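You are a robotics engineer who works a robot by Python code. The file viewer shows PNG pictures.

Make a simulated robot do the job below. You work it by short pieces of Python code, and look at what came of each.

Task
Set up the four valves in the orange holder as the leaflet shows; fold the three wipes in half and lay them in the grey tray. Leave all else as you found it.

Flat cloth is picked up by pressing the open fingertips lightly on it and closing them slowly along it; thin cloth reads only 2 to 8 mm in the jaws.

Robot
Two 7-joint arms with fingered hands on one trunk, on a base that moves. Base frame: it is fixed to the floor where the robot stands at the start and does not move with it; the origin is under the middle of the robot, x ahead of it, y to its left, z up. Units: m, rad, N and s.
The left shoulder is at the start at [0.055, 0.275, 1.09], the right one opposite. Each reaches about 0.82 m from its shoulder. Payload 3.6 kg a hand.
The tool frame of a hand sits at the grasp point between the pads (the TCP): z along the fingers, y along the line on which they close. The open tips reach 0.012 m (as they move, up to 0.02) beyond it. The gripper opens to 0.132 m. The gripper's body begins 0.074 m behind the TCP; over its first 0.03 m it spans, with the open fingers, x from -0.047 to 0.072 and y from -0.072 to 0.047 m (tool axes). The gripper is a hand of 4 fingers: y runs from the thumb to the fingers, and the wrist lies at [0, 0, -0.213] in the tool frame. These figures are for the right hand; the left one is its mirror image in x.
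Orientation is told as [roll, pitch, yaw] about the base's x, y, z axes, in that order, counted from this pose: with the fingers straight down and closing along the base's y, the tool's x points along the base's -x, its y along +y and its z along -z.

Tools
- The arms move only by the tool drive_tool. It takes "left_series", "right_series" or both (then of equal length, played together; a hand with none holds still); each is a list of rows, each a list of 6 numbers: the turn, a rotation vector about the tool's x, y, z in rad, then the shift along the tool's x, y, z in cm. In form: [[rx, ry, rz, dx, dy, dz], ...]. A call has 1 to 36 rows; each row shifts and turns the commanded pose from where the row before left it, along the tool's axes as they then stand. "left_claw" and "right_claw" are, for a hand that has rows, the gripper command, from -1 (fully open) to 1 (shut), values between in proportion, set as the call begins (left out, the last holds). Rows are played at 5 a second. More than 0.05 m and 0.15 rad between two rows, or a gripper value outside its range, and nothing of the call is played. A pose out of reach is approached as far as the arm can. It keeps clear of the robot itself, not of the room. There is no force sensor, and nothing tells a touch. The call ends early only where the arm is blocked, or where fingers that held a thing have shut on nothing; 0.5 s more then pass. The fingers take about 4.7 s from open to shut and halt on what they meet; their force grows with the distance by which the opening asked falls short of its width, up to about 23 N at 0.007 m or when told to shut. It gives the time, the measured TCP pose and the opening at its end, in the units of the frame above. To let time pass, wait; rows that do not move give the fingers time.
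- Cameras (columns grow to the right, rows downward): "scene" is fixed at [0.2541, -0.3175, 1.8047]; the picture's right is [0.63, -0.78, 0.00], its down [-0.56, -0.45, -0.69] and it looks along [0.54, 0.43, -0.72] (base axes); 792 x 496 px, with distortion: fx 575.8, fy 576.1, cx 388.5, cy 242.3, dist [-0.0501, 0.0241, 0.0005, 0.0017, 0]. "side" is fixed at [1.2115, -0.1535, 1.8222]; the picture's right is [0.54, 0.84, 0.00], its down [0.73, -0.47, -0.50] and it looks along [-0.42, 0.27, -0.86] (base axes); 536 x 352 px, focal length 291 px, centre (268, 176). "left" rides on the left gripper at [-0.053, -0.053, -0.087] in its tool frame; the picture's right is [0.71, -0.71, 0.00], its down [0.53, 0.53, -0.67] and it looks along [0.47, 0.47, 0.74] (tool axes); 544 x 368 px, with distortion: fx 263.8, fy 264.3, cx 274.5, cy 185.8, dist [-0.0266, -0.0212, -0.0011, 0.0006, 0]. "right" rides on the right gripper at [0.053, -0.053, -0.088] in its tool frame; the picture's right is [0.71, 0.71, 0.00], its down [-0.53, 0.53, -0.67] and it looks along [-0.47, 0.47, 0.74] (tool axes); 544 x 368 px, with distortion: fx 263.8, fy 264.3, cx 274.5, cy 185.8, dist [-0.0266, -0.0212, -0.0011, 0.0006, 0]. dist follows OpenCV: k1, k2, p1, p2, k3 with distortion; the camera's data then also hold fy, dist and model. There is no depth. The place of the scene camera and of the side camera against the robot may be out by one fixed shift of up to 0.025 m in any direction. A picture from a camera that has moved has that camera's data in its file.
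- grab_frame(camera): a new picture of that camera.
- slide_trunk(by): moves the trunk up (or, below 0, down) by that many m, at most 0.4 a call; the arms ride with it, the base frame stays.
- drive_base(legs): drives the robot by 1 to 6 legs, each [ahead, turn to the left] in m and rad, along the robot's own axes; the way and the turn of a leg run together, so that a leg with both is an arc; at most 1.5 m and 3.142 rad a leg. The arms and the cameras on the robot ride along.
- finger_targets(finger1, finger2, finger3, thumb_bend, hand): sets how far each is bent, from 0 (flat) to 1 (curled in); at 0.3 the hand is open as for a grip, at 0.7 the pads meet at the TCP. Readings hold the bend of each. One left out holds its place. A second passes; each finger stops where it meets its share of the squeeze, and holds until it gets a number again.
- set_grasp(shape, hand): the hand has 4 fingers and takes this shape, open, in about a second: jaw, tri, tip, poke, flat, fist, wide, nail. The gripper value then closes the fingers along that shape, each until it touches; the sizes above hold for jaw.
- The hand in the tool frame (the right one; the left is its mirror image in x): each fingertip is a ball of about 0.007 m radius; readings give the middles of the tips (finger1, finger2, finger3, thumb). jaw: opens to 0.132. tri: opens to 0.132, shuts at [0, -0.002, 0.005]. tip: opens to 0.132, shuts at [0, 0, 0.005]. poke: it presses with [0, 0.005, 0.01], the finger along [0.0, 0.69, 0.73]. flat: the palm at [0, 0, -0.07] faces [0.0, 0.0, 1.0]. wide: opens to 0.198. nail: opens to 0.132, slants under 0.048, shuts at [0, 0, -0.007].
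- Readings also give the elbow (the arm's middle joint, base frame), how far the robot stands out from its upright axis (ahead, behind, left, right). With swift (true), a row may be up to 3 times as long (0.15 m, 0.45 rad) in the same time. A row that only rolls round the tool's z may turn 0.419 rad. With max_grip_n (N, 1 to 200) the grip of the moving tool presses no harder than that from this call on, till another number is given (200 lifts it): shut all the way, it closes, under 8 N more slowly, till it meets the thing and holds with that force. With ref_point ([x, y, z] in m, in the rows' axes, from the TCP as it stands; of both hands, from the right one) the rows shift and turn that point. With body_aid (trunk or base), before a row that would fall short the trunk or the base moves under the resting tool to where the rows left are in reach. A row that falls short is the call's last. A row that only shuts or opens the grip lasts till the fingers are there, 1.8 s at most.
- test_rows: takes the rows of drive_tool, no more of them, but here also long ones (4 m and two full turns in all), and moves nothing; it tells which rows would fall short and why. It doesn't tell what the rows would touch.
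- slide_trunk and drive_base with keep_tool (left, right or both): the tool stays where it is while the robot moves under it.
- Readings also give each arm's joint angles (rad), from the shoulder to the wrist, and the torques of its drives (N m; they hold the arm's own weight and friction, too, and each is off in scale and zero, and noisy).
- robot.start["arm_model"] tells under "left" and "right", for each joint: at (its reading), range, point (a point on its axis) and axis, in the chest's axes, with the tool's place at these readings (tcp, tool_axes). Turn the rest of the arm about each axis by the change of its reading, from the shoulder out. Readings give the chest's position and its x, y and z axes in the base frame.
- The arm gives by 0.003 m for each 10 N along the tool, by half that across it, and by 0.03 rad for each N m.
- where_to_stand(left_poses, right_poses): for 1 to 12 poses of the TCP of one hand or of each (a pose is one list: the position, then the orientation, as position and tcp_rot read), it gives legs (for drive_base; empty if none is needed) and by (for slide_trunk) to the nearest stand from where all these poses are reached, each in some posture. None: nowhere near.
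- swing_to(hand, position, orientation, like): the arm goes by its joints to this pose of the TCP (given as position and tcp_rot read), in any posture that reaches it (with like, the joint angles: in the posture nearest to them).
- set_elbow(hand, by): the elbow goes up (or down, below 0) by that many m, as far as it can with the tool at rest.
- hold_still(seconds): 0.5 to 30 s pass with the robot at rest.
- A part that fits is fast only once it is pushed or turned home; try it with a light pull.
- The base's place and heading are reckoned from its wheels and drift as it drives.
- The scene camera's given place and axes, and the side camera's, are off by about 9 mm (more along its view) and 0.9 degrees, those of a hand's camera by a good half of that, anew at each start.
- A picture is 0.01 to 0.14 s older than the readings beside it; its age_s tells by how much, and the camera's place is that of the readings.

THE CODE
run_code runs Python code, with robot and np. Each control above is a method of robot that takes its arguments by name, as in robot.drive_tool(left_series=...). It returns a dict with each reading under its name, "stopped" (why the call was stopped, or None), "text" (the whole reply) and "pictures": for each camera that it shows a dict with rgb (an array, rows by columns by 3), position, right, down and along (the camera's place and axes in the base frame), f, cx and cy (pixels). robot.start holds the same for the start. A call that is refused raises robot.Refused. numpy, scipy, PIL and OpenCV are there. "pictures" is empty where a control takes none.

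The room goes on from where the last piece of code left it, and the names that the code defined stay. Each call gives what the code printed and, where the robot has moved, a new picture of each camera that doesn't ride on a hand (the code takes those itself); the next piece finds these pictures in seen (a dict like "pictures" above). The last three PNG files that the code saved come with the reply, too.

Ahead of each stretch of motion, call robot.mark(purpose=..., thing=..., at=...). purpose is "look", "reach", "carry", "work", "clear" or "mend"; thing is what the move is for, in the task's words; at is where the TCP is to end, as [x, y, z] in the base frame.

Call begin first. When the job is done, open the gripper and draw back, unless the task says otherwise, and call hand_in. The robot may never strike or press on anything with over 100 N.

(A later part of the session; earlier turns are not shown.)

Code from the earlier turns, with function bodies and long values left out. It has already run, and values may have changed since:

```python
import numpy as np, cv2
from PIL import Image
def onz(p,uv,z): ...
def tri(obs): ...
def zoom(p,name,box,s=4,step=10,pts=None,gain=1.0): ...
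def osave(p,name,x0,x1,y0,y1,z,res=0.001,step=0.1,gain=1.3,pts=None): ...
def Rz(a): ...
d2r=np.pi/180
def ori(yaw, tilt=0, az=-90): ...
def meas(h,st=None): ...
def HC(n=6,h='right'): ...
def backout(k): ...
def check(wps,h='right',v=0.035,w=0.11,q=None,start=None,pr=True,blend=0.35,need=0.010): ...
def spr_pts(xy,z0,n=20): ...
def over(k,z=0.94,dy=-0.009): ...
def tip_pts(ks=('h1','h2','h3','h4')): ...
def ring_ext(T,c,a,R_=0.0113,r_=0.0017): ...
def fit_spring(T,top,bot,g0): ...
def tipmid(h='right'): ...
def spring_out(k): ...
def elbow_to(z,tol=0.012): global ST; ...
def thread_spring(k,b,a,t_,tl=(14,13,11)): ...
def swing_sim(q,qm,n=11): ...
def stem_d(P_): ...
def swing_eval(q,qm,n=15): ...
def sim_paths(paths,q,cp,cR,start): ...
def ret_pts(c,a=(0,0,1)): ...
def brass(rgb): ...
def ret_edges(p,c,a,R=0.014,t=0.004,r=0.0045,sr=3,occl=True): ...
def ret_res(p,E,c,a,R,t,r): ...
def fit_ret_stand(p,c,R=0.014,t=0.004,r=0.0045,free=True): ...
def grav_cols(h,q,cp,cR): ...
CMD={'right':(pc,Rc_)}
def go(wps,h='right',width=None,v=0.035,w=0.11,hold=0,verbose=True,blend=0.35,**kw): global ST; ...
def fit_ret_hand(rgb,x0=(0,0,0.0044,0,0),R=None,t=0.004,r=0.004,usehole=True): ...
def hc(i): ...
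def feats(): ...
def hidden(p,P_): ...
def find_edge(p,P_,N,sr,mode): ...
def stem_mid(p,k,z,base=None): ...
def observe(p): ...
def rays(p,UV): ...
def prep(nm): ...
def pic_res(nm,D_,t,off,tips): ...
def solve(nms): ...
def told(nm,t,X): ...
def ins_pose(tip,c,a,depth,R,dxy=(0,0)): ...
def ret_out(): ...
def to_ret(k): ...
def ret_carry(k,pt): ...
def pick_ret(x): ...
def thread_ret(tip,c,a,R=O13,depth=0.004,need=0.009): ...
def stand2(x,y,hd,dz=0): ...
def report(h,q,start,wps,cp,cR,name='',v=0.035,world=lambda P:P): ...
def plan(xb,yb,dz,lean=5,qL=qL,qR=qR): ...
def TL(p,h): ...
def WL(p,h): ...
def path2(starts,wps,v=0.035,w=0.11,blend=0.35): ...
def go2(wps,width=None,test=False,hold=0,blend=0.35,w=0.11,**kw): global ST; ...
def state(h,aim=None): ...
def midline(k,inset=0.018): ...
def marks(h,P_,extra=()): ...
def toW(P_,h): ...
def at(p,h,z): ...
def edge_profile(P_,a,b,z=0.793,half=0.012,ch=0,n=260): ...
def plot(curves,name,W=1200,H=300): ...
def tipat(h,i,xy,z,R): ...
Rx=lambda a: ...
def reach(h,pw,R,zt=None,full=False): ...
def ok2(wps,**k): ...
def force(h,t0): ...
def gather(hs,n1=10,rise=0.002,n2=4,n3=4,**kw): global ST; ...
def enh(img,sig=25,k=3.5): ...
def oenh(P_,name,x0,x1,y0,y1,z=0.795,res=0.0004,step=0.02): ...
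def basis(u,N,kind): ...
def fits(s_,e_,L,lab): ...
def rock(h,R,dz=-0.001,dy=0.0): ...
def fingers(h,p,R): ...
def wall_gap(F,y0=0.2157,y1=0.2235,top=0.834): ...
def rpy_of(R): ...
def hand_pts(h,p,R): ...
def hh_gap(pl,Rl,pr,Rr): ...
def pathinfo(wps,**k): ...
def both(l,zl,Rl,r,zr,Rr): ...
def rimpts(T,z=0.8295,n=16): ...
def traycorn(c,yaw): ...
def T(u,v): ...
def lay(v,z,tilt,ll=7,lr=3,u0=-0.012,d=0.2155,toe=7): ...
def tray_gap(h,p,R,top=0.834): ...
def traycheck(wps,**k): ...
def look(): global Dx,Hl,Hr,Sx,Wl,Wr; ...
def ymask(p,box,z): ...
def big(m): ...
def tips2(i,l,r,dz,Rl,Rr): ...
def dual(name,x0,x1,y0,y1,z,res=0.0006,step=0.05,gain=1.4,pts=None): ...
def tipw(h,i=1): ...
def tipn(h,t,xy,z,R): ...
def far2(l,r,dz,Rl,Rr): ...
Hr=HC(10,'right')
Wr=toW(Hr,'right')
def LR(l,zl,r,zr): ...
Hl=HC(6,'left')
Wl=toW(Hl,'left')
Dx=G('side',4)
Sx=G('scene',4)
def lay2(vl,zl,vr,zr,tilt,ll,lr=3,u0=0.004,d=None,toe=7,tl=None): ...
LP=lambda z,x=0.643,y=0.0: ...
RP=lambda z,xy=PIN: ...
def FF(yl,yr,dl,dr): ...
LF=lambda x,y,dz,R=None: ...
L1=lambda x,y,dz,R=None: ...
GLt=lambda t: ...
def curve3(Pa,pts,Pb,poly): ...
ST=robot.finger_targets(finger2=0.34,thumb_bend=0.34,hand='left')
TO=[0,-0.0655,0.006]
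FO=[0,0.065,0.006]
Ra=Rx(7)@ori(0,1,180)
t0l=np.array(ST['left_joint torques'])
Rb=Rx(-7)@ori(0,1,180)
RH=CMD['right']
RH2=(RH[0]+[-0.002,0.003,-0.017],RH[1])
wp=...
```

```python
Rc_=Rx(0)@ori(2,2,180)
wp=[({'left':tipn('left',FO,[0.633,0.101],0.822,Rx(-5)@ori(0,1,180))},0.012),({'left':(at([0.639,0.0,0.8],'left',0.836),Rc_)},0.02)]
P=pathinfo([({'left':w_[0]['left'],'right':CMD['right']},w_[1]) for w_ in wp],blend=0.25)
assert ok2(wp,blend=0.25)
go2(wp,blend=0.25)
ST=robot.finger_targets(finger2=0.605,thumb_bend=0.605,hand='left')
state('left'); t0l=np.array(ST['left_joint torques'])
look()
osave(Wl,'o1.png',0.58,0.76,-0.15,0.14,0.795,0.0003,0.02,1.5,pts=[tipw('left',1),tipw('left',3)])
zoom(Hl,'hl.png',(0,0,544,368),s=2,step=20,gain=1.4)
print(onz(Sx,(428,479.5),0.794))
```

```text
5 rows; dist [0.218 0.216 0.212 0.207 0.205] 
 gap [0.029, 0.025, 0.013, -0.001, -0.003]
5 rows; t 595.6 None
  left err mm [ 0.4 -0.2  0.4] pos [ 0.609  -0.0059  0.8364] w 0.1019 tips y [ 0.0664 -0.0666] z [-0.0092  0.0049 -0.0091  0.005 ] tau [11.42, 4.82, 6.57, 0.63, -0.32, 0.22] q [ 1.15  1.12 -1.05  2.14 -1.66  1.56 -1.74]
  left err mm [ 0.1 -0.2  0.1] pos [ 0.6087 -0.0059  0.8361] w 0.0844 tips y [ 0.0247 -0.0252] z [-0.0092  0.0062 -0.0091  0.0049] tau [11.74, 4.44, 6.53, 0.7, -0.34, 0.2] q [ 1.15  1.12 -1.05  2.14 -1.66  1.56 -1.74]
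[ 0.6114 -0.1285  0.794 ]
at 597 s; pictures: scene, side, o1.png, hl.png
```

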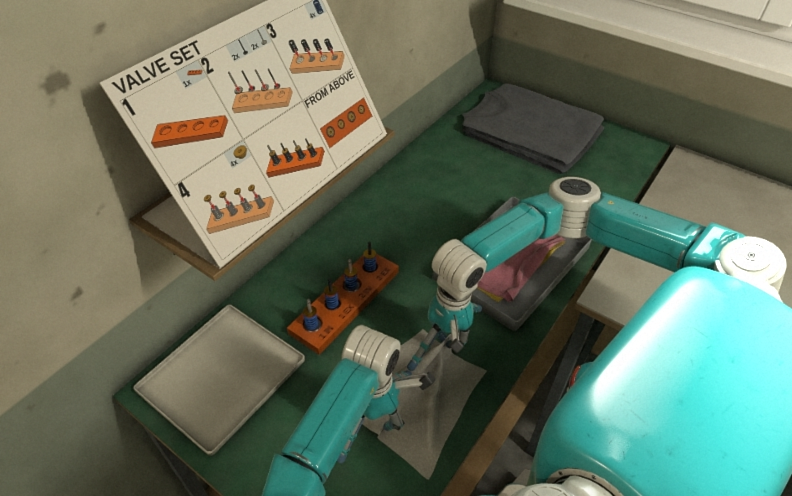

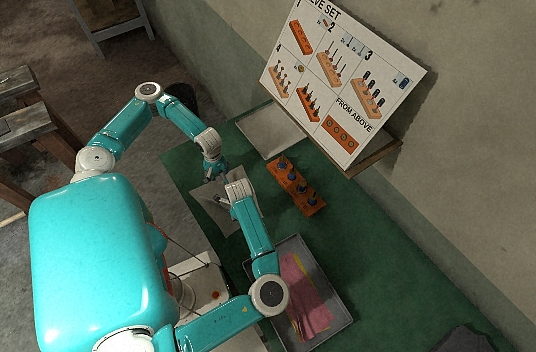

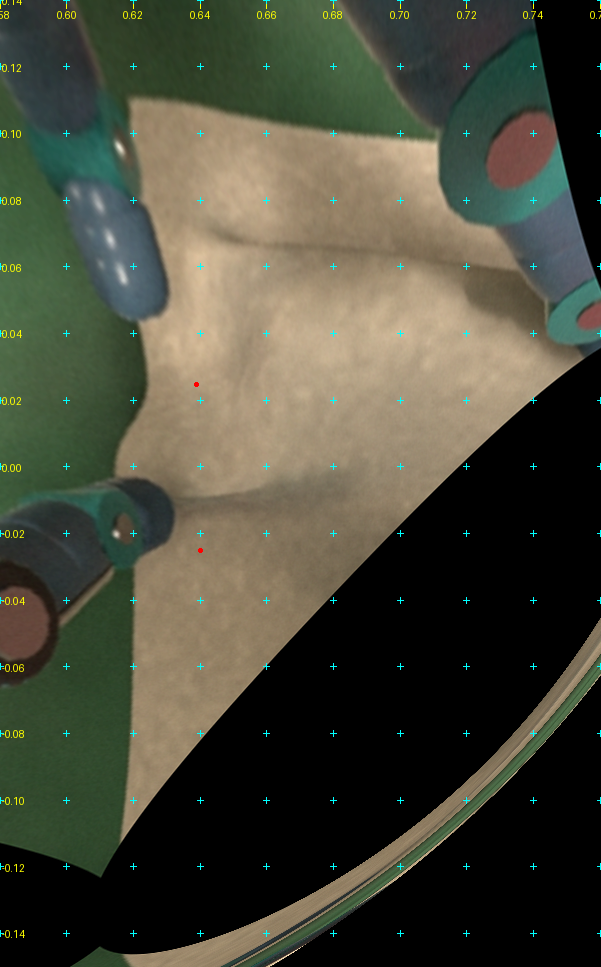

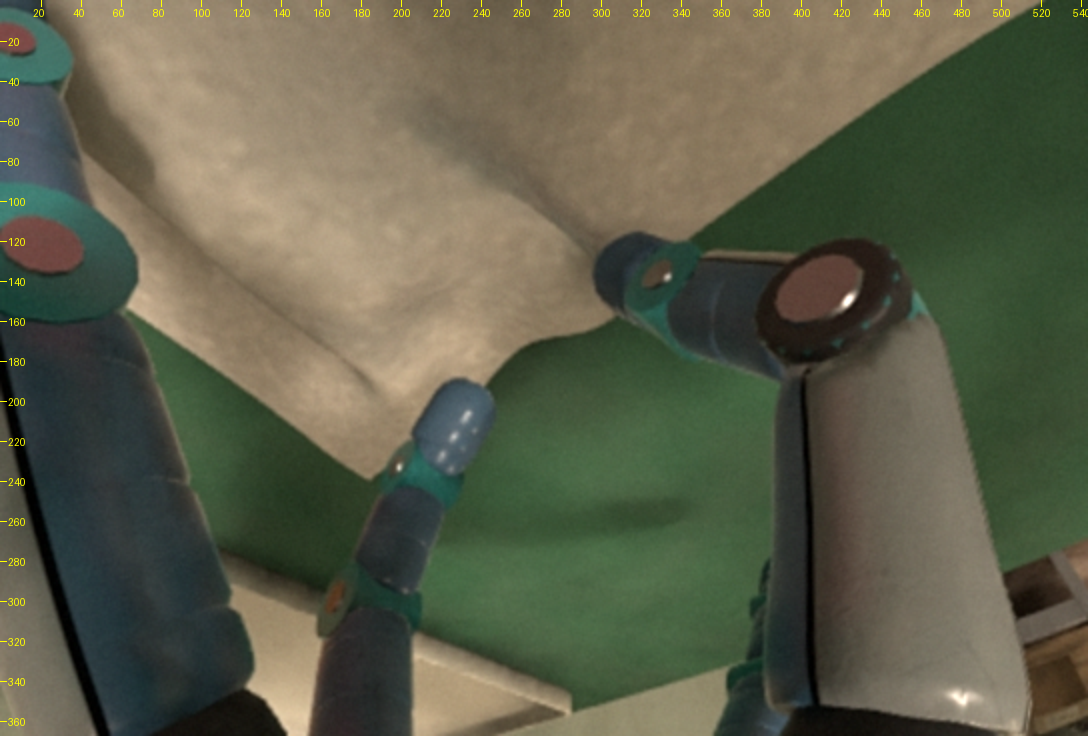

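```python
Rc_=Rx(0.3)@ori(2,2,180)
wp=[({'left':(at([0.6385,-0.009,0.8],'left',0.817),Rc_)},0.01),({'left':(at([0.6385,-0.009,0.8],'left',0.8085),Rc_)},0.003)]
assert ok2(wp,blend=0.2)
go2(wp,blend=0.2)
print(force('left',t0l),tipw('left',1),tipw('left',3),ST['left_bend'])
look(); zoom(Hl,'h0.png',(100,0,460,280),s=3,step=20,gain=1.5)
ST=robot.finger_targets(finger2=0.705,thumb_bend=0.705,hand='left')
state('left'); print(force('left',t0l),tipw('left',1),tipw('left',3),ST['left_bend'])
look()
zoom(Hl,'hl.png',(100,0,460,280),s=3,step=20,gain=1.5)
osave(Wl,'o1.png',0.58,0.76,-0.15,0.14,0.795,0.0003,0.02,1.5,pts=[tipw('left',1),tipw('left',3)])
```

```text
7 rows; t 598.3 None
  left err mm [ 0.8 -0.5  2.8] pos [ 0.609  -0.0151  0.8113] w 0.0844 tips y [ 0.0235 -0.0232] z [-0.0092  0.0049 -0.0091  0.0049] tau [9.64, 4.35, 4.89, 0.71, -0.12, 0.07] q [ 1.1   1.12 -1.08  2.17 -1.73  1.52 -1.73]
5.9 [0.6394 0.0141 0.8049] [ 0.6393 -0.0327  0.8047] [0.05, 0.59, 0.06, 0.6]
  left err mm [0.9 1.6 3.8] pos [ 0.6091 -0.0131  0.8123] w 0.0821 tips y [ 0.0108 -0.0083] z [-0.0092  0.0071 -0.0091  0.0067] tau [8.6, 3.43, 2.68, 1.7, 0.42, 0.43] q [ 1.1   1.11 -1.08  2.17 -1.74  1.52 -1.72]
10.9 [0.639  0.0034 0.8037] [ 0.6393 -0.0157  0.8039] [0.05, 0.67, 0.06, 0.7]
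at 600 s; pictures: scene, side, h0.png, hl.png, o1.png
```

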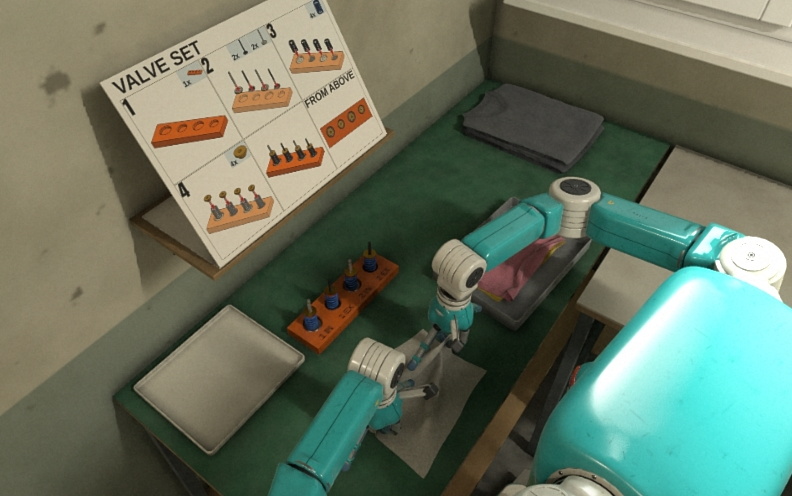

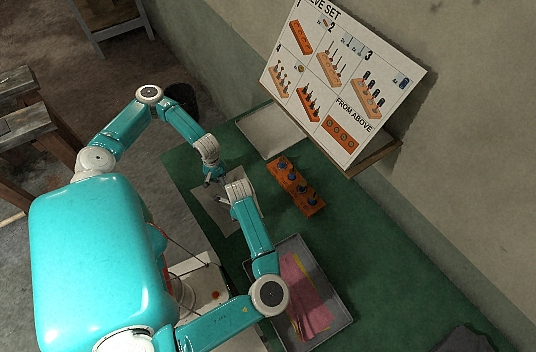

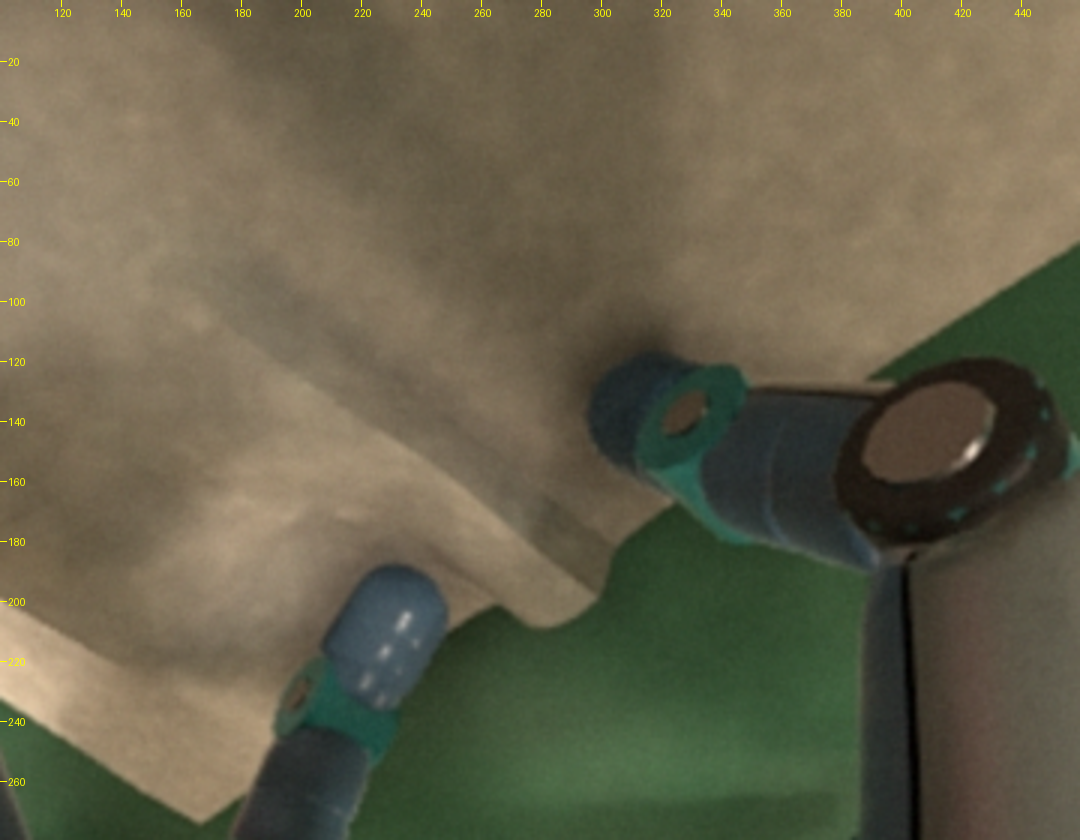

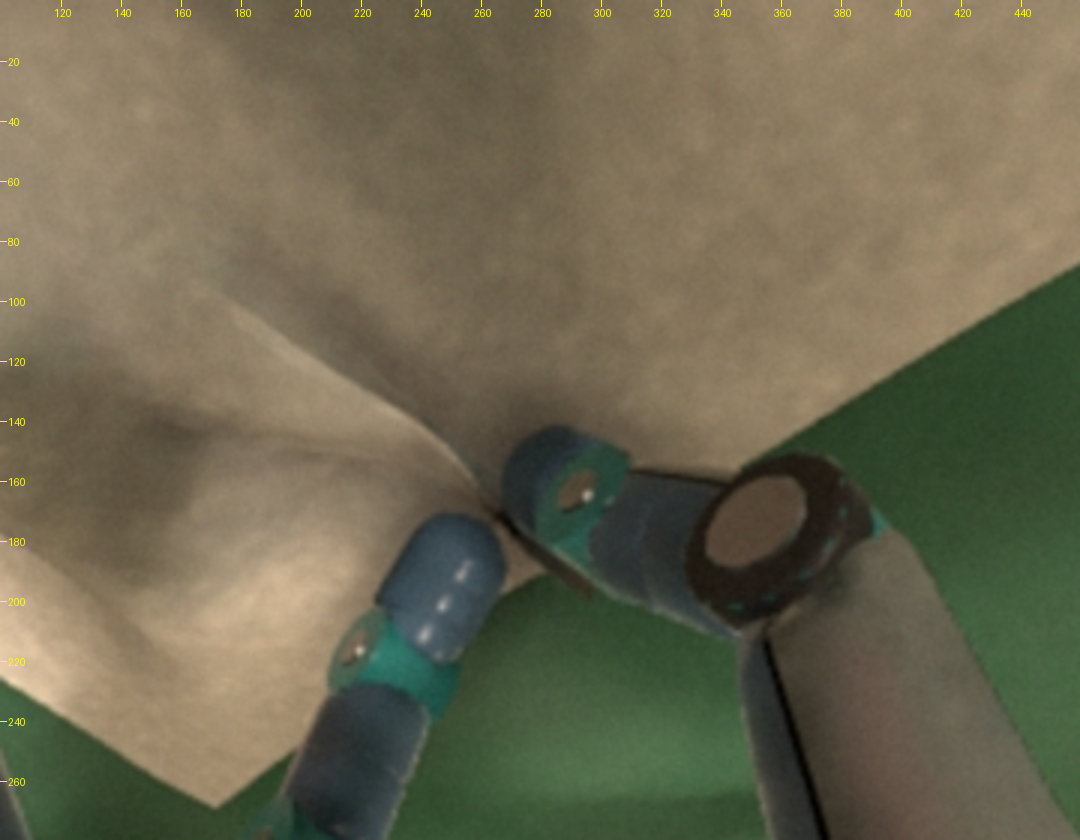

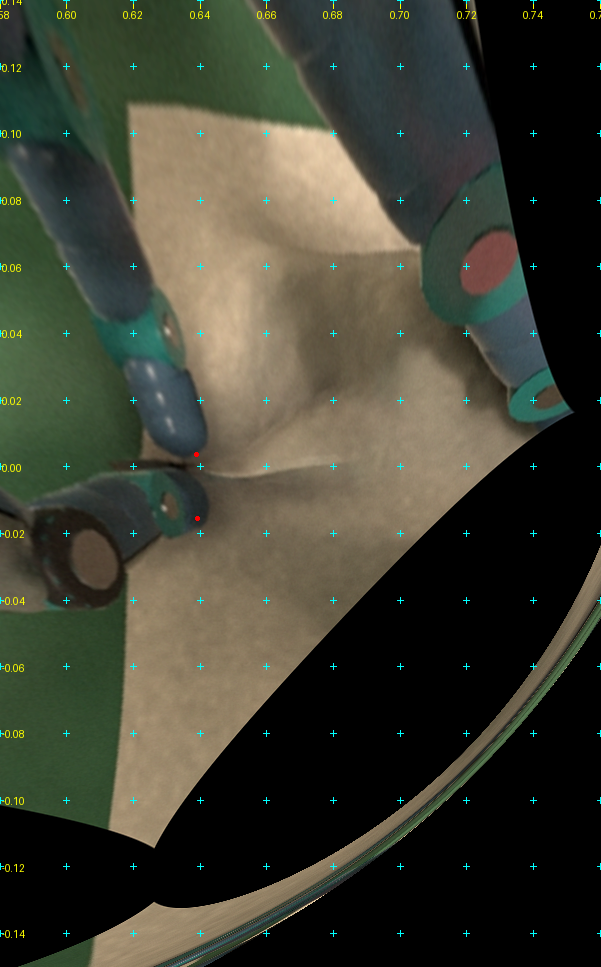

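```python
ST=robot.finger_targets(finger2=0.74,thumb_bend=0.74,hand='left')
state('left'); print(force('left',t0l),tipw('left',1),tipw('left',3),ST['left_bend'])
look()
zoom(Hl,'h0.png',(160,80,400,260),s=4.5,step=20,gain=1.7)
```

```text
left err mm [0.8 0.7 2.9] pos [ 0.609  -0.014   0.8114] w 0.0814 tips y [ 0.0099 -0.004 ] z [-0.0092  0.0046 -0.0091  0.0046] tau [9.24, 4.07, 3.97, 1.67, 0.19, 0.48] q [ 1.1   1.11 -1.08  2.17 -1.74  1.52 -1.72]
7.8 [0.6398 0.0016 0.8053] [ 0.6396 -0.0123  0.8052] [0.05, 0.68, 0.06, 0.72]
at 601 s; pictures: scene, side, h0.png
```

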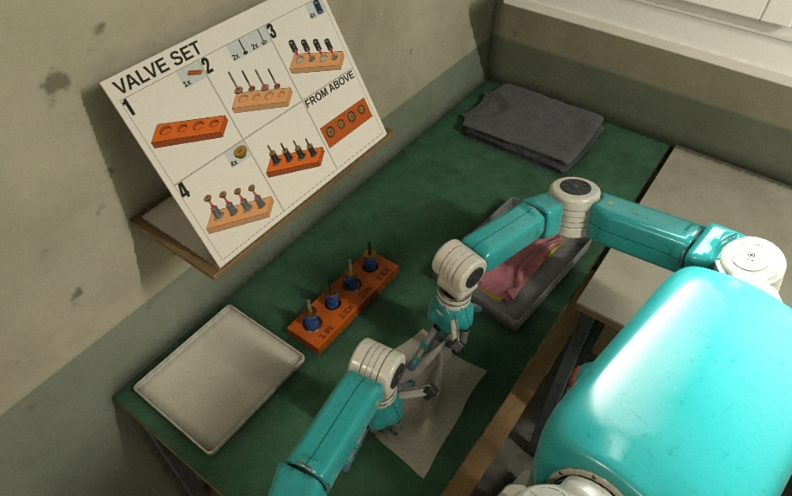

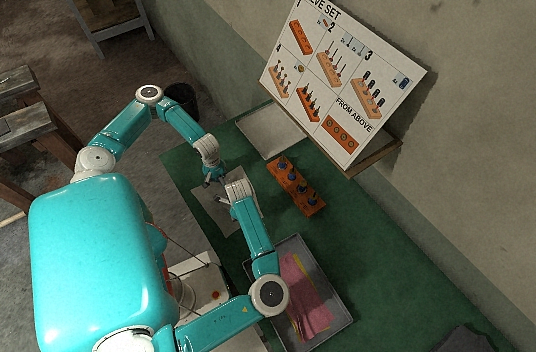

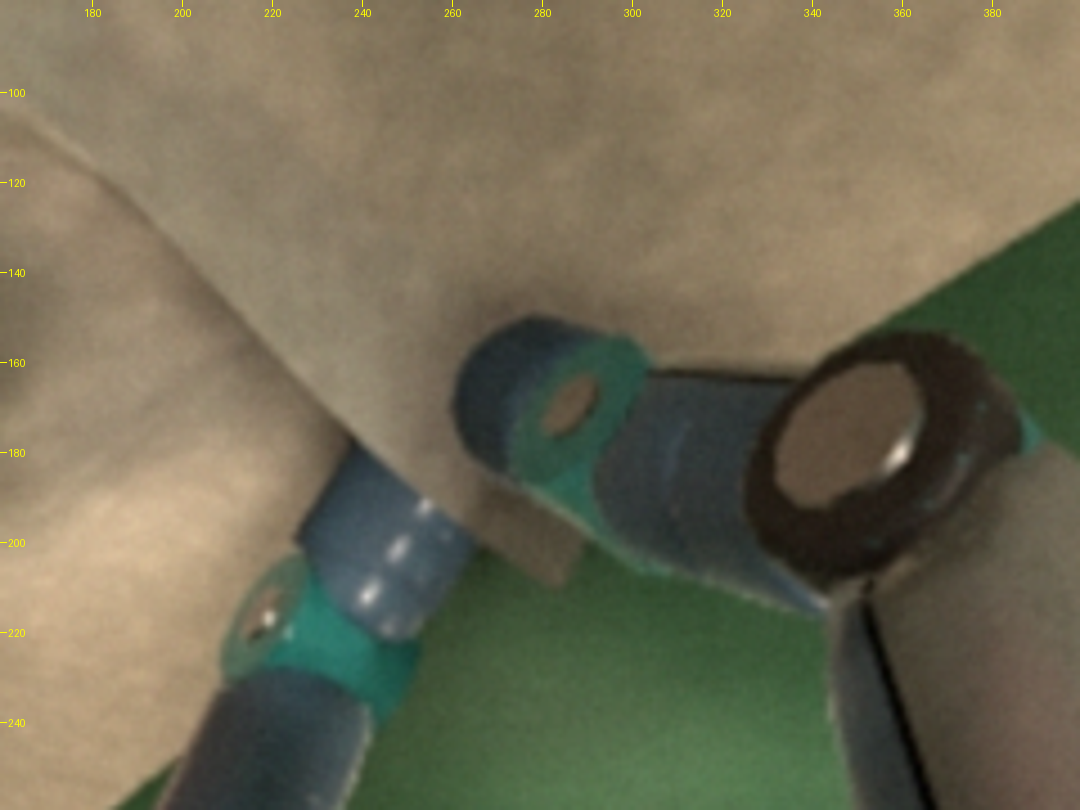

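```python
RH=CMD['right']; xr=WL(meas('right')[0],'right'); print(xr)
Rl2=Rx(3)@ori(5,9,180); Rr2=Rx(3)@ori(-5,0,0)
wp=[({'left':(at([0.637,-0.008,0.8],'left',0.822),Rx(0.3)@ori(2,3,180)),'right':(RH[0]+[0.001,0,0.016],RH[1])},0.006),
    ({'left':(at([0.632,-0.006,0.8],'left',0.86),Rx(2)@ori(4,7,180)),'right':(at([0.845,-0.009,0.8],'right',0.885),Rr2)},0.012),
    ({'left':(at([0.630,-0.006,0.8],'left',0.885),Rl2),'right':(at([0.845,-0.009,0.8],'right',0.885),Rr2)},0.012)]
P=pathinfo(wp,blend=0.2)
assert ok2(wp,blend=0.2)
robot.mark(purpose='carry',thing='white wipe',at=wp[-1][0]['right'][0].tolist())
go2(wp,blend=0.2)
look()
zoom(Sx,'s.png',(320,280,520,496),s=4.5,step=20,gain=1.6)
Image.fromarray(np.hstack([np.clip(Hl['rgb']*1.3,0,255).astype(np.uint8),np.clip(Hr['rgb']*1.3,0,255).astype(np.uint8)])).resize((1632,552)).save('h.png')
zoom(Dx,'d.png',(185,160,285,250),s=10,step=10,gain=1.5)
```

```text
[ 0.8438 -0.0041  0.8441]
10 rows; dist [0.209 0.21  0.211 0.212 0.213 0.214 0.215 0.215 0.215 0.215] 
 gap [0.011, 0.012, 0.013, 0.012, 0.009, 0.008, 0.008, 0.006, 0.008, 0.008]
10 rows; t 602.9 None
  left err mm [ 0.6 -0.8  0.6] pos [ 0.6003 -0.0126  0.8856] w 0.0814 tips y [ 0.0091 -0.004 ] z [-0.0092  0.0054 -0.0091  0.0046] tau [10.74, 5.16, 5.79, 0.67, -0.29, 0.22] q [ 1.14  1.27 -0.91  2.24 -1.55  1.48 -1.73]
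  right err mm [-0.3  2.2 -0.4] pos [ 0.8174 -0.0134  0.8846] w 0.086 tips y [ 0.0057 -0.0095] z [-0.0125  0.0033 -0.0097  0.0063] tau [12.76, 2.65, 4.85, 1.21, 0.05, -0.02] q [ 1.53  0.33 -1.13  1.62  1.43 -1.71  1.53]
at 606 s; pictures: scene, side, s.png, h.png, d.png
```

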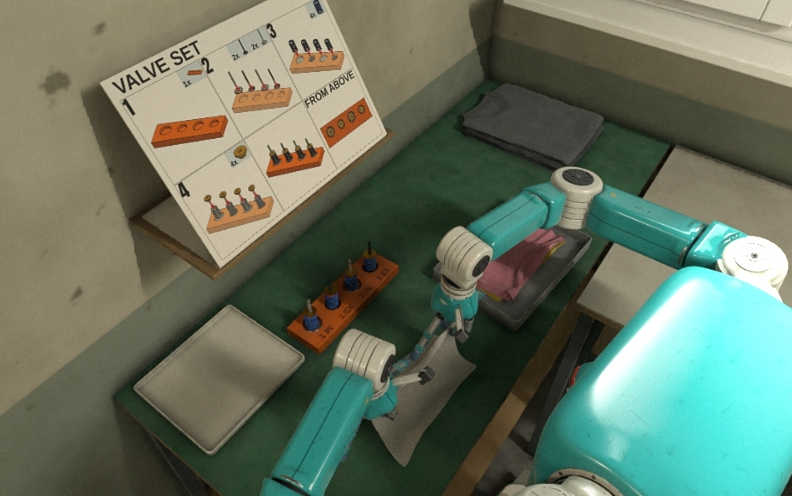

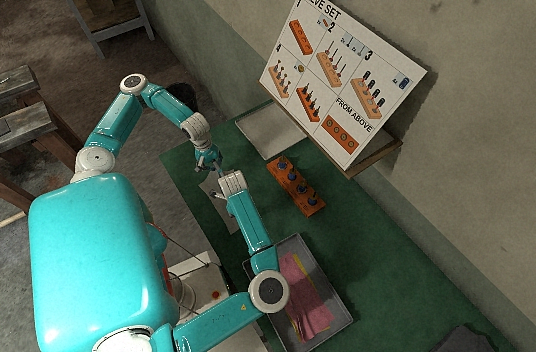

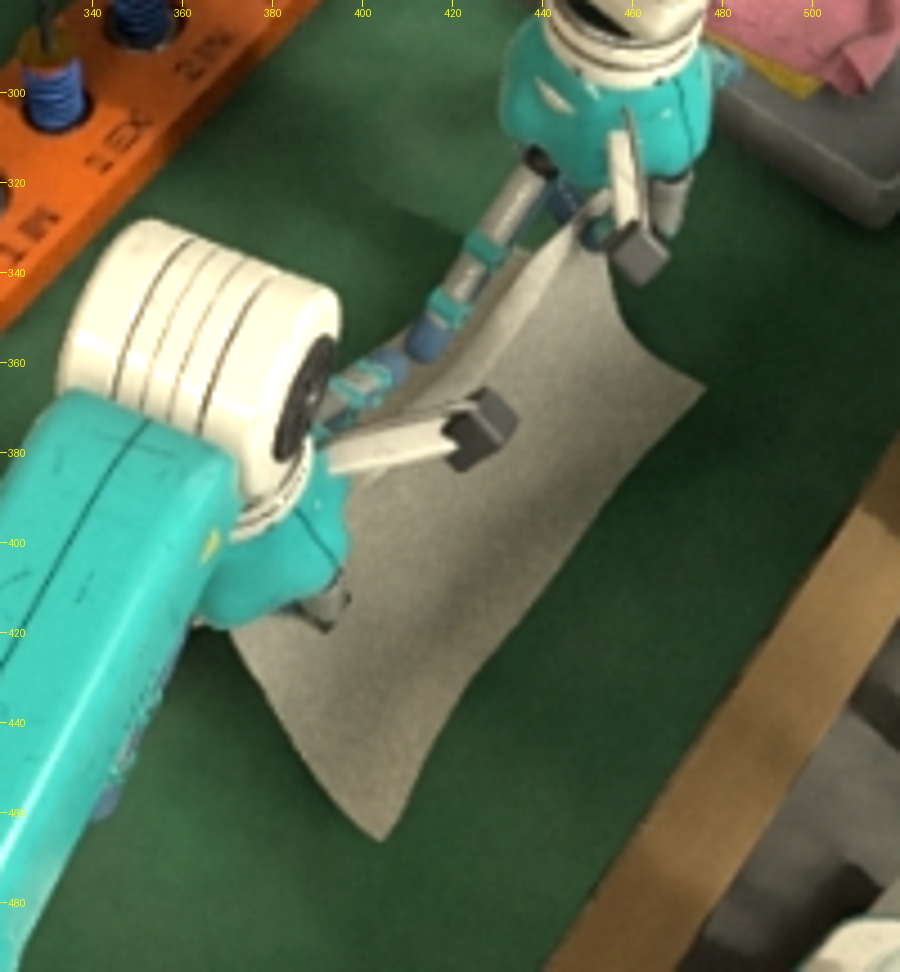

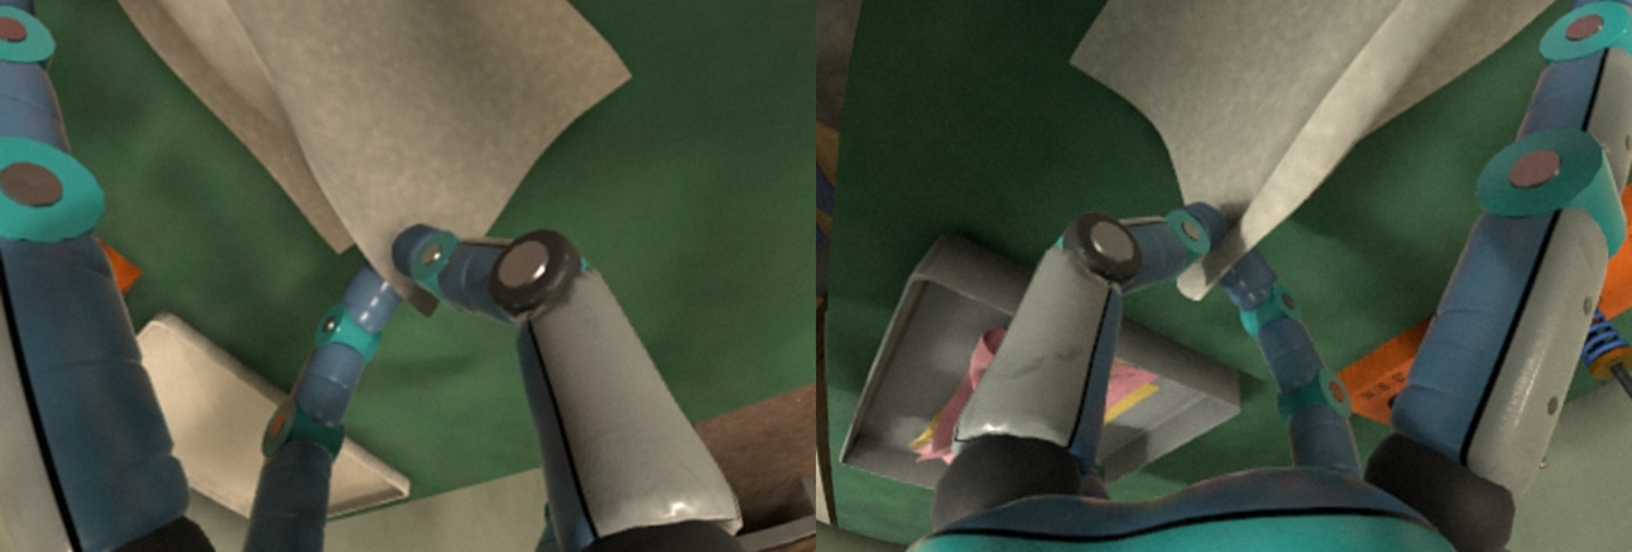

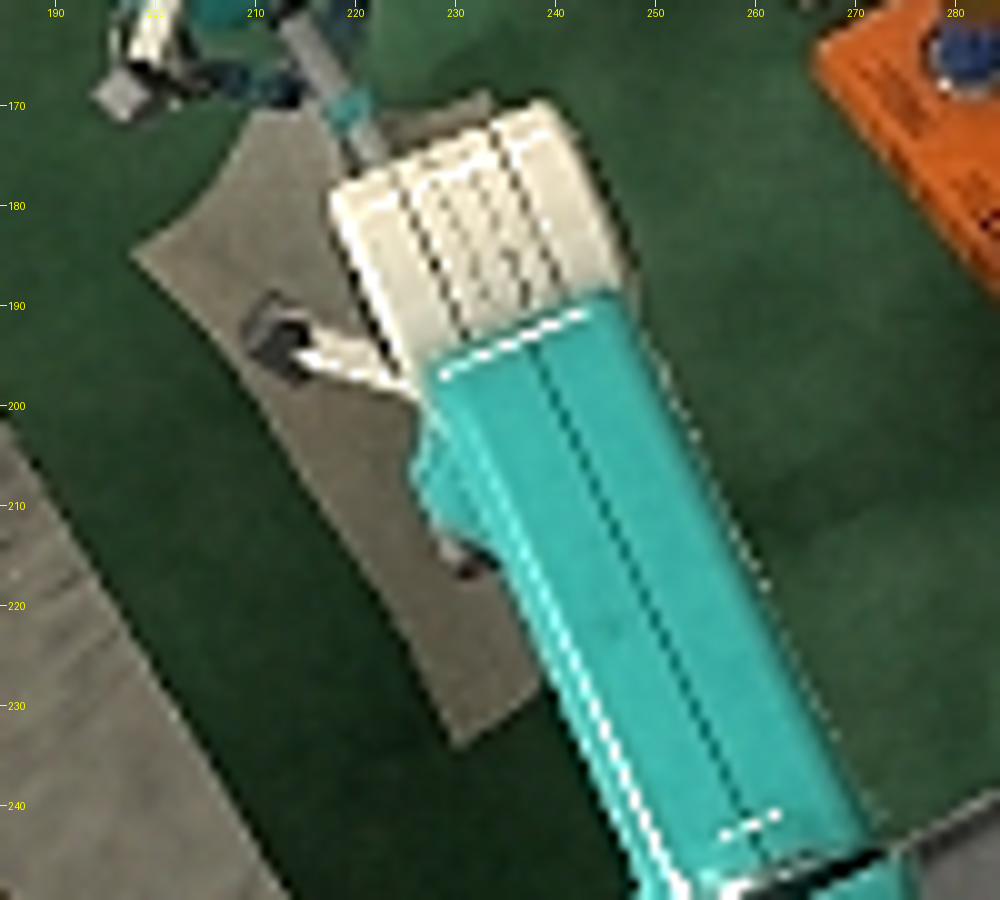

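```python
pL=(tipw('left',1)+tipw('left',3))/2; pR=(tipw('right',1)+tipw('right',3))/2
nl=tri([(Wl,(421,51)),(Sx,(404,466)),(Dx,(197.3,184.5))]); fl=tri([(Wl,(226,169)),(Dx,(233,168.5))])
nr=tri([(Wr,(170,41)),(Sx,(476,365.5)),(Dx,(230,234))])
for n,X,p in (('near L',nl,pL),('far L',fl,pL),('near R',nr,pR)):
    print(n,X,'chord yz',np.linalg.norm((X[0]-p)[1:]).round(4),'dx',(X[0]-p)[0].round(4))
print(pL,pR,np.linalg.norm(pL-pR))
zoom(Hr,'hr.png',(150,0,500,220),s=3,step=20,gain=1.6)
osave(Dx,'o.png',0.96,1.33,-0.12,0.14,0.805,0.0004,0.05,1.7)
zoom(Sx,'s.png',(420,170,620,340),s=5,step=20,gain=1.5)
```

```text
near L (array([ 0.6063, -0.0831,  0.7934]), [0.0025, 0.0019, 0.0013]) chord yz 0.1166 dx -0.0251
far L (array([0.6174, 0.0725, 0.7924]), [0.0017, 0.0017]) chord yz 0.1156 dx -0.0139
near R (array([ 0.8561, -0.0721,  0.7955]), [0.0021, 0.0016, 0.0009]) chord yz 0.1061 dx 0.0116
[ 0.6313 -0.004   0.879 ] [ 0.8445 -0.0085  0.8805] 0.2132258150243437
at 606 s; pictures: hr.png, o.png, s.png
```

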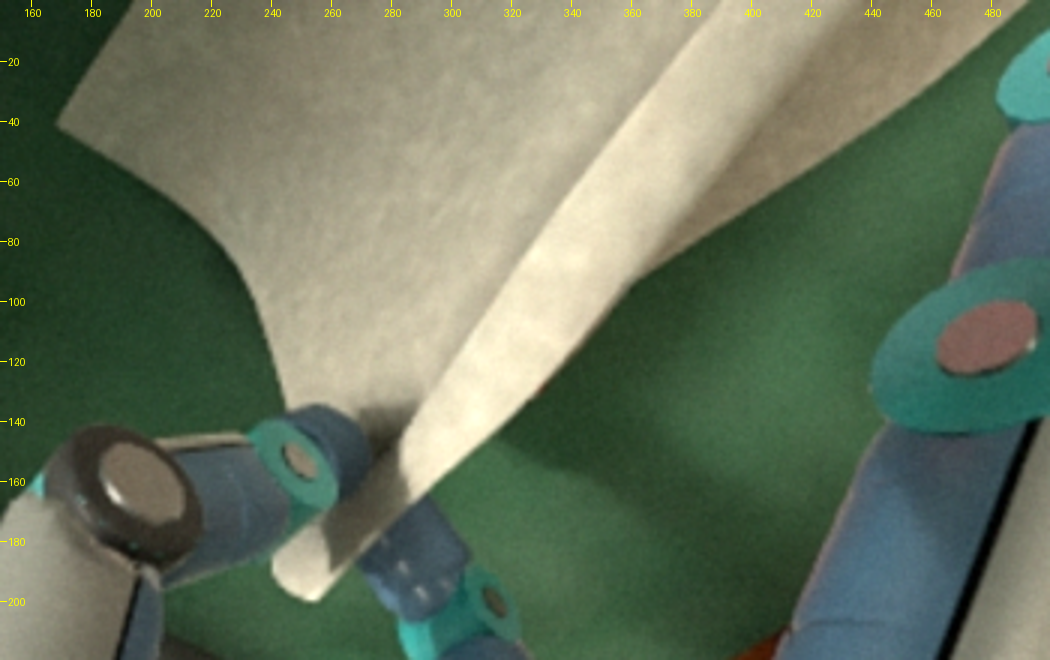

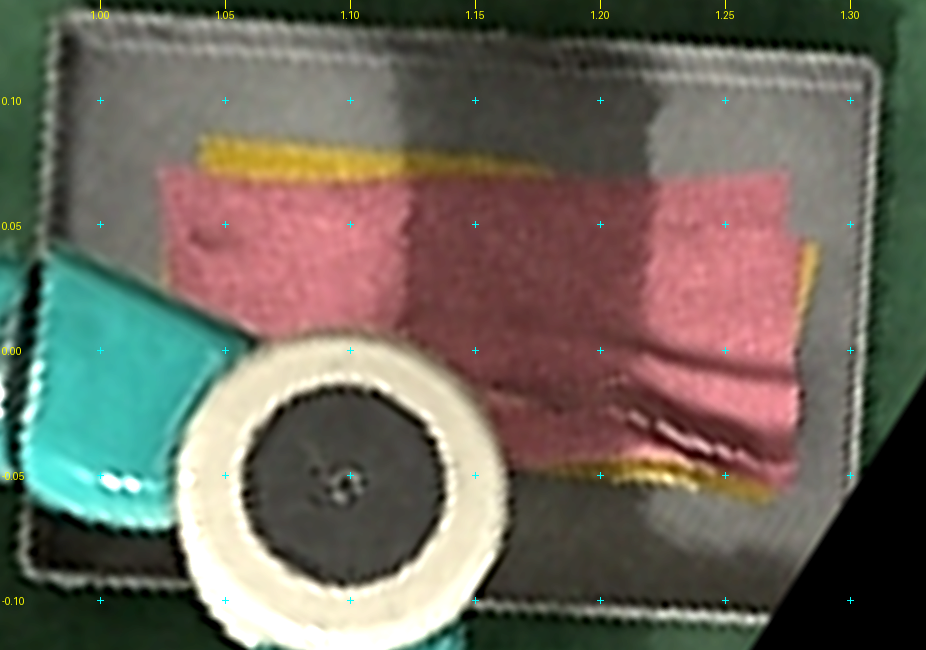

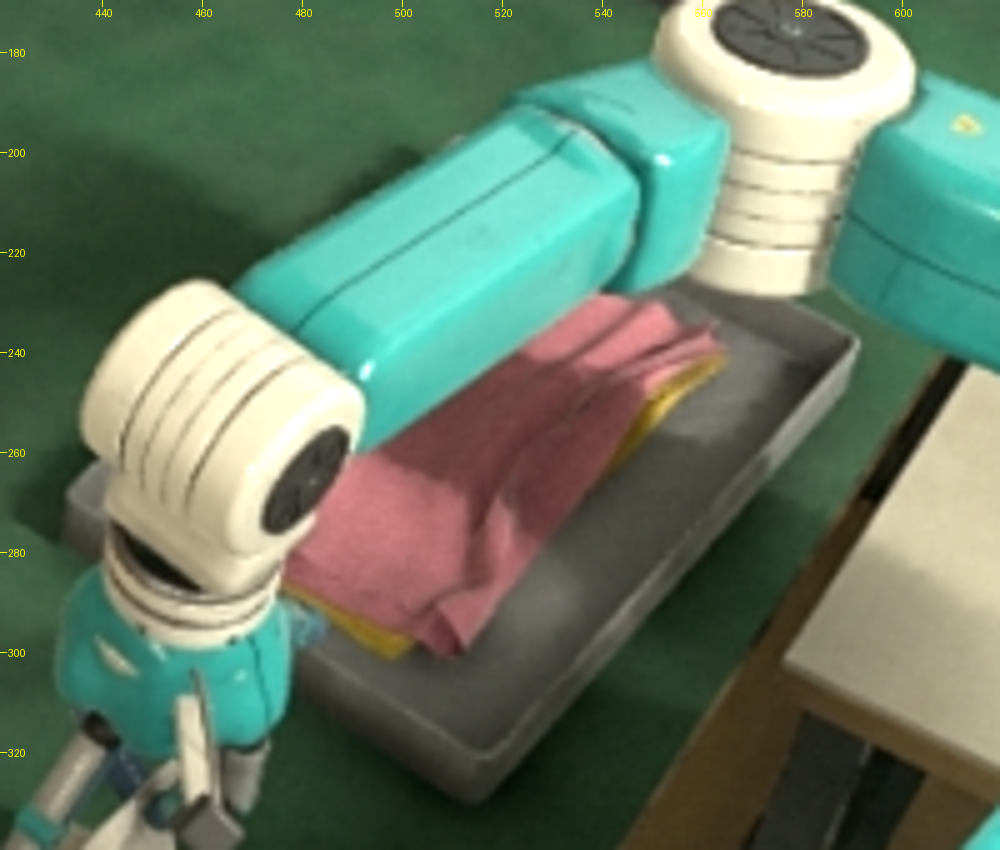

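```python
D_=0.218
def mid2(xc,y,z,tilt,ll,lr,toe=6,yaw=0):
    Q_=Rz(yaw*d2r); e=Q_[:2,0]*D_/2; c=np.array([xc,y])
    return both(c-e,z+0.001,Q_@Rx(tilt)@ori(toe,ll,180),c+e+[0,-0.0025],z,Q_@Rx(tilt)@ori(-toe,lr,0))
wp=[(mid2(0.745,-0.004,0.945,4,9,1,5),0.016),(mid2(0.80,0.008,0.99,6,9,2),0.022),(mid2(1.08,0.05,0.992,13,13,3,7,-3),0.028),(lay2(0.056,0.976,0.054,0.975,15,16,u0=0.011),0.018),(lay2(0.062,0.953,0.060,0.952,15,16,u0=0.011),0.012)]
P=pathinfo(wp); go2(wp,test=True)
```

```text
27 rows; dist [0.215 0.215 0.216 0.217 0.218 0.218 0.218 0.218 0.218 0.218 0.218 0.218 0.218 0.218 0.218 0.218 0.218 0.218 0.218 0.218 0.218 0.218 0.218 0.218 0.218 0.218
 0.218] 
 gap [0.008, 0.009, 0.009, 0.01, 0.011, 0.011, 0.012, 0.012, 0.012, 0.012, 0.012, 0.013, 0.013, 0.013, 0.014, 0.014, 0.014, 0.015, 0.015, 0.016, 0.016, 0.017, 0.017, 0.018, 0.018, 0.018, 0.018]
left 27 rows margins [1.15 0.45 1.44 0.28 1.1  0.34 1.26] maxj2 1.27 minj4 0.94 shelf 0.164
right 27 rows margins [1.35 0.73 1.44 0.64 1.29 0.18 1.46] maxj2 1.31 minj4 1.63 shelf 0.208
every row is in reach
left fingertips at the last pose, as now bent (base frame): [[1.107, 0.072, 0.989], [1.019, 0.085, 0.95], [0.923, 0.073, 0.933], [1.019, 0.072, 0.948]]
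right fingertips at the last pose, as now bent (base frame): [[1.14, 0.074, 0.971], [1.238, 0.067, 0.95], [1.332, 0.043, 0.953], [1.236, 0.054, 0.943]]
at 606 s; pictures: scene, side
```

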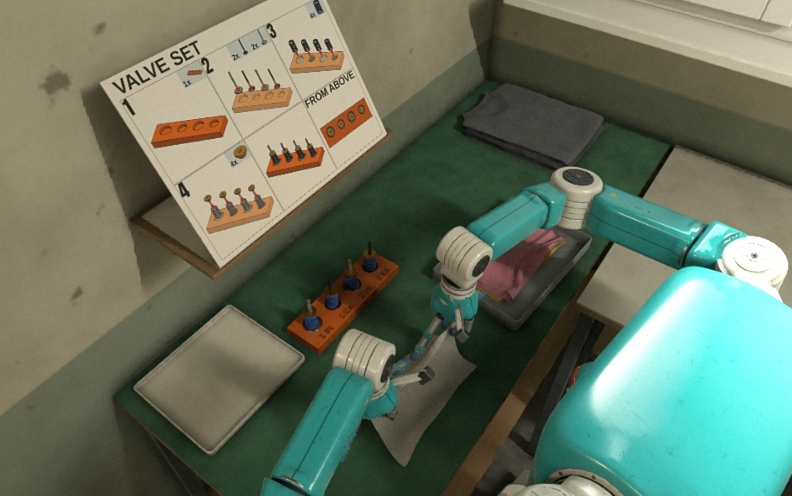

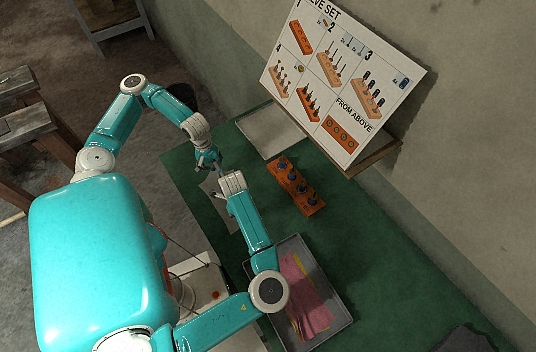

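```python
assert ok2(wp)
robot.mark(purpose='carry',thing='white wipe',at=wp[-1][0]['right'][0].tolist())
go2(wp)
look()
zoom(Sx,'s.png',(400,100,660,330),s=4,step=20,gain=1.4)
zoom(Dx,'d.png',(230,210,380,350),s=7,step=10,gain=1.4)
Image.fromarray(np.hstack([np.clip(Hl['rgb']*1.3,0,255).astype(np.uint8),np.clip(Hr['rgb']*1.3,0,255).astype(np.uint8)])).resize((1632,552)).save('h.png')
pL=(tipw('left',1)+tipw('left',3))/2; pR=(tipw('right',1)+tipw('right',3))/2; print(pL,pR,np.linalg.norm(pL-pR))
```

```text
27 rows; t 612.1 None
  left err mm [ 0.  -0.5 -0.1] pos [1.0173 0.0746 0.9529] w 0.0817 tips y [ 0.0091 -0.004 ] z [-0.0092  0.0054 -0.0091  0.0046] tau [14.86, 5.71, 5.83, 0.57, -0.47, 0.06] q [ 1.8   0.05 -1.14  0.94 -1.75  1.36 -1.74]
  right err mm [-0.4  2.1 -1. ] pos [1.2375 0.0618 0.951 ] w 0.086 tips y [ 0.0057 -0.0095] z [-0.0125  0.0033 -0.0097  0.0063] tau [10.14, 4.87, 5.07, 0.81, -0.04, 0.19] q [ 1.28  1.36 -0.95  1.68  1.58 -1.48  0.68]
[1.0497 0.0806 0.9472] [1.2648 0.0643 0.9468] 0.21568706133457152
at 613 s; pictures: scene, side, s.png, d.png, h.png
```

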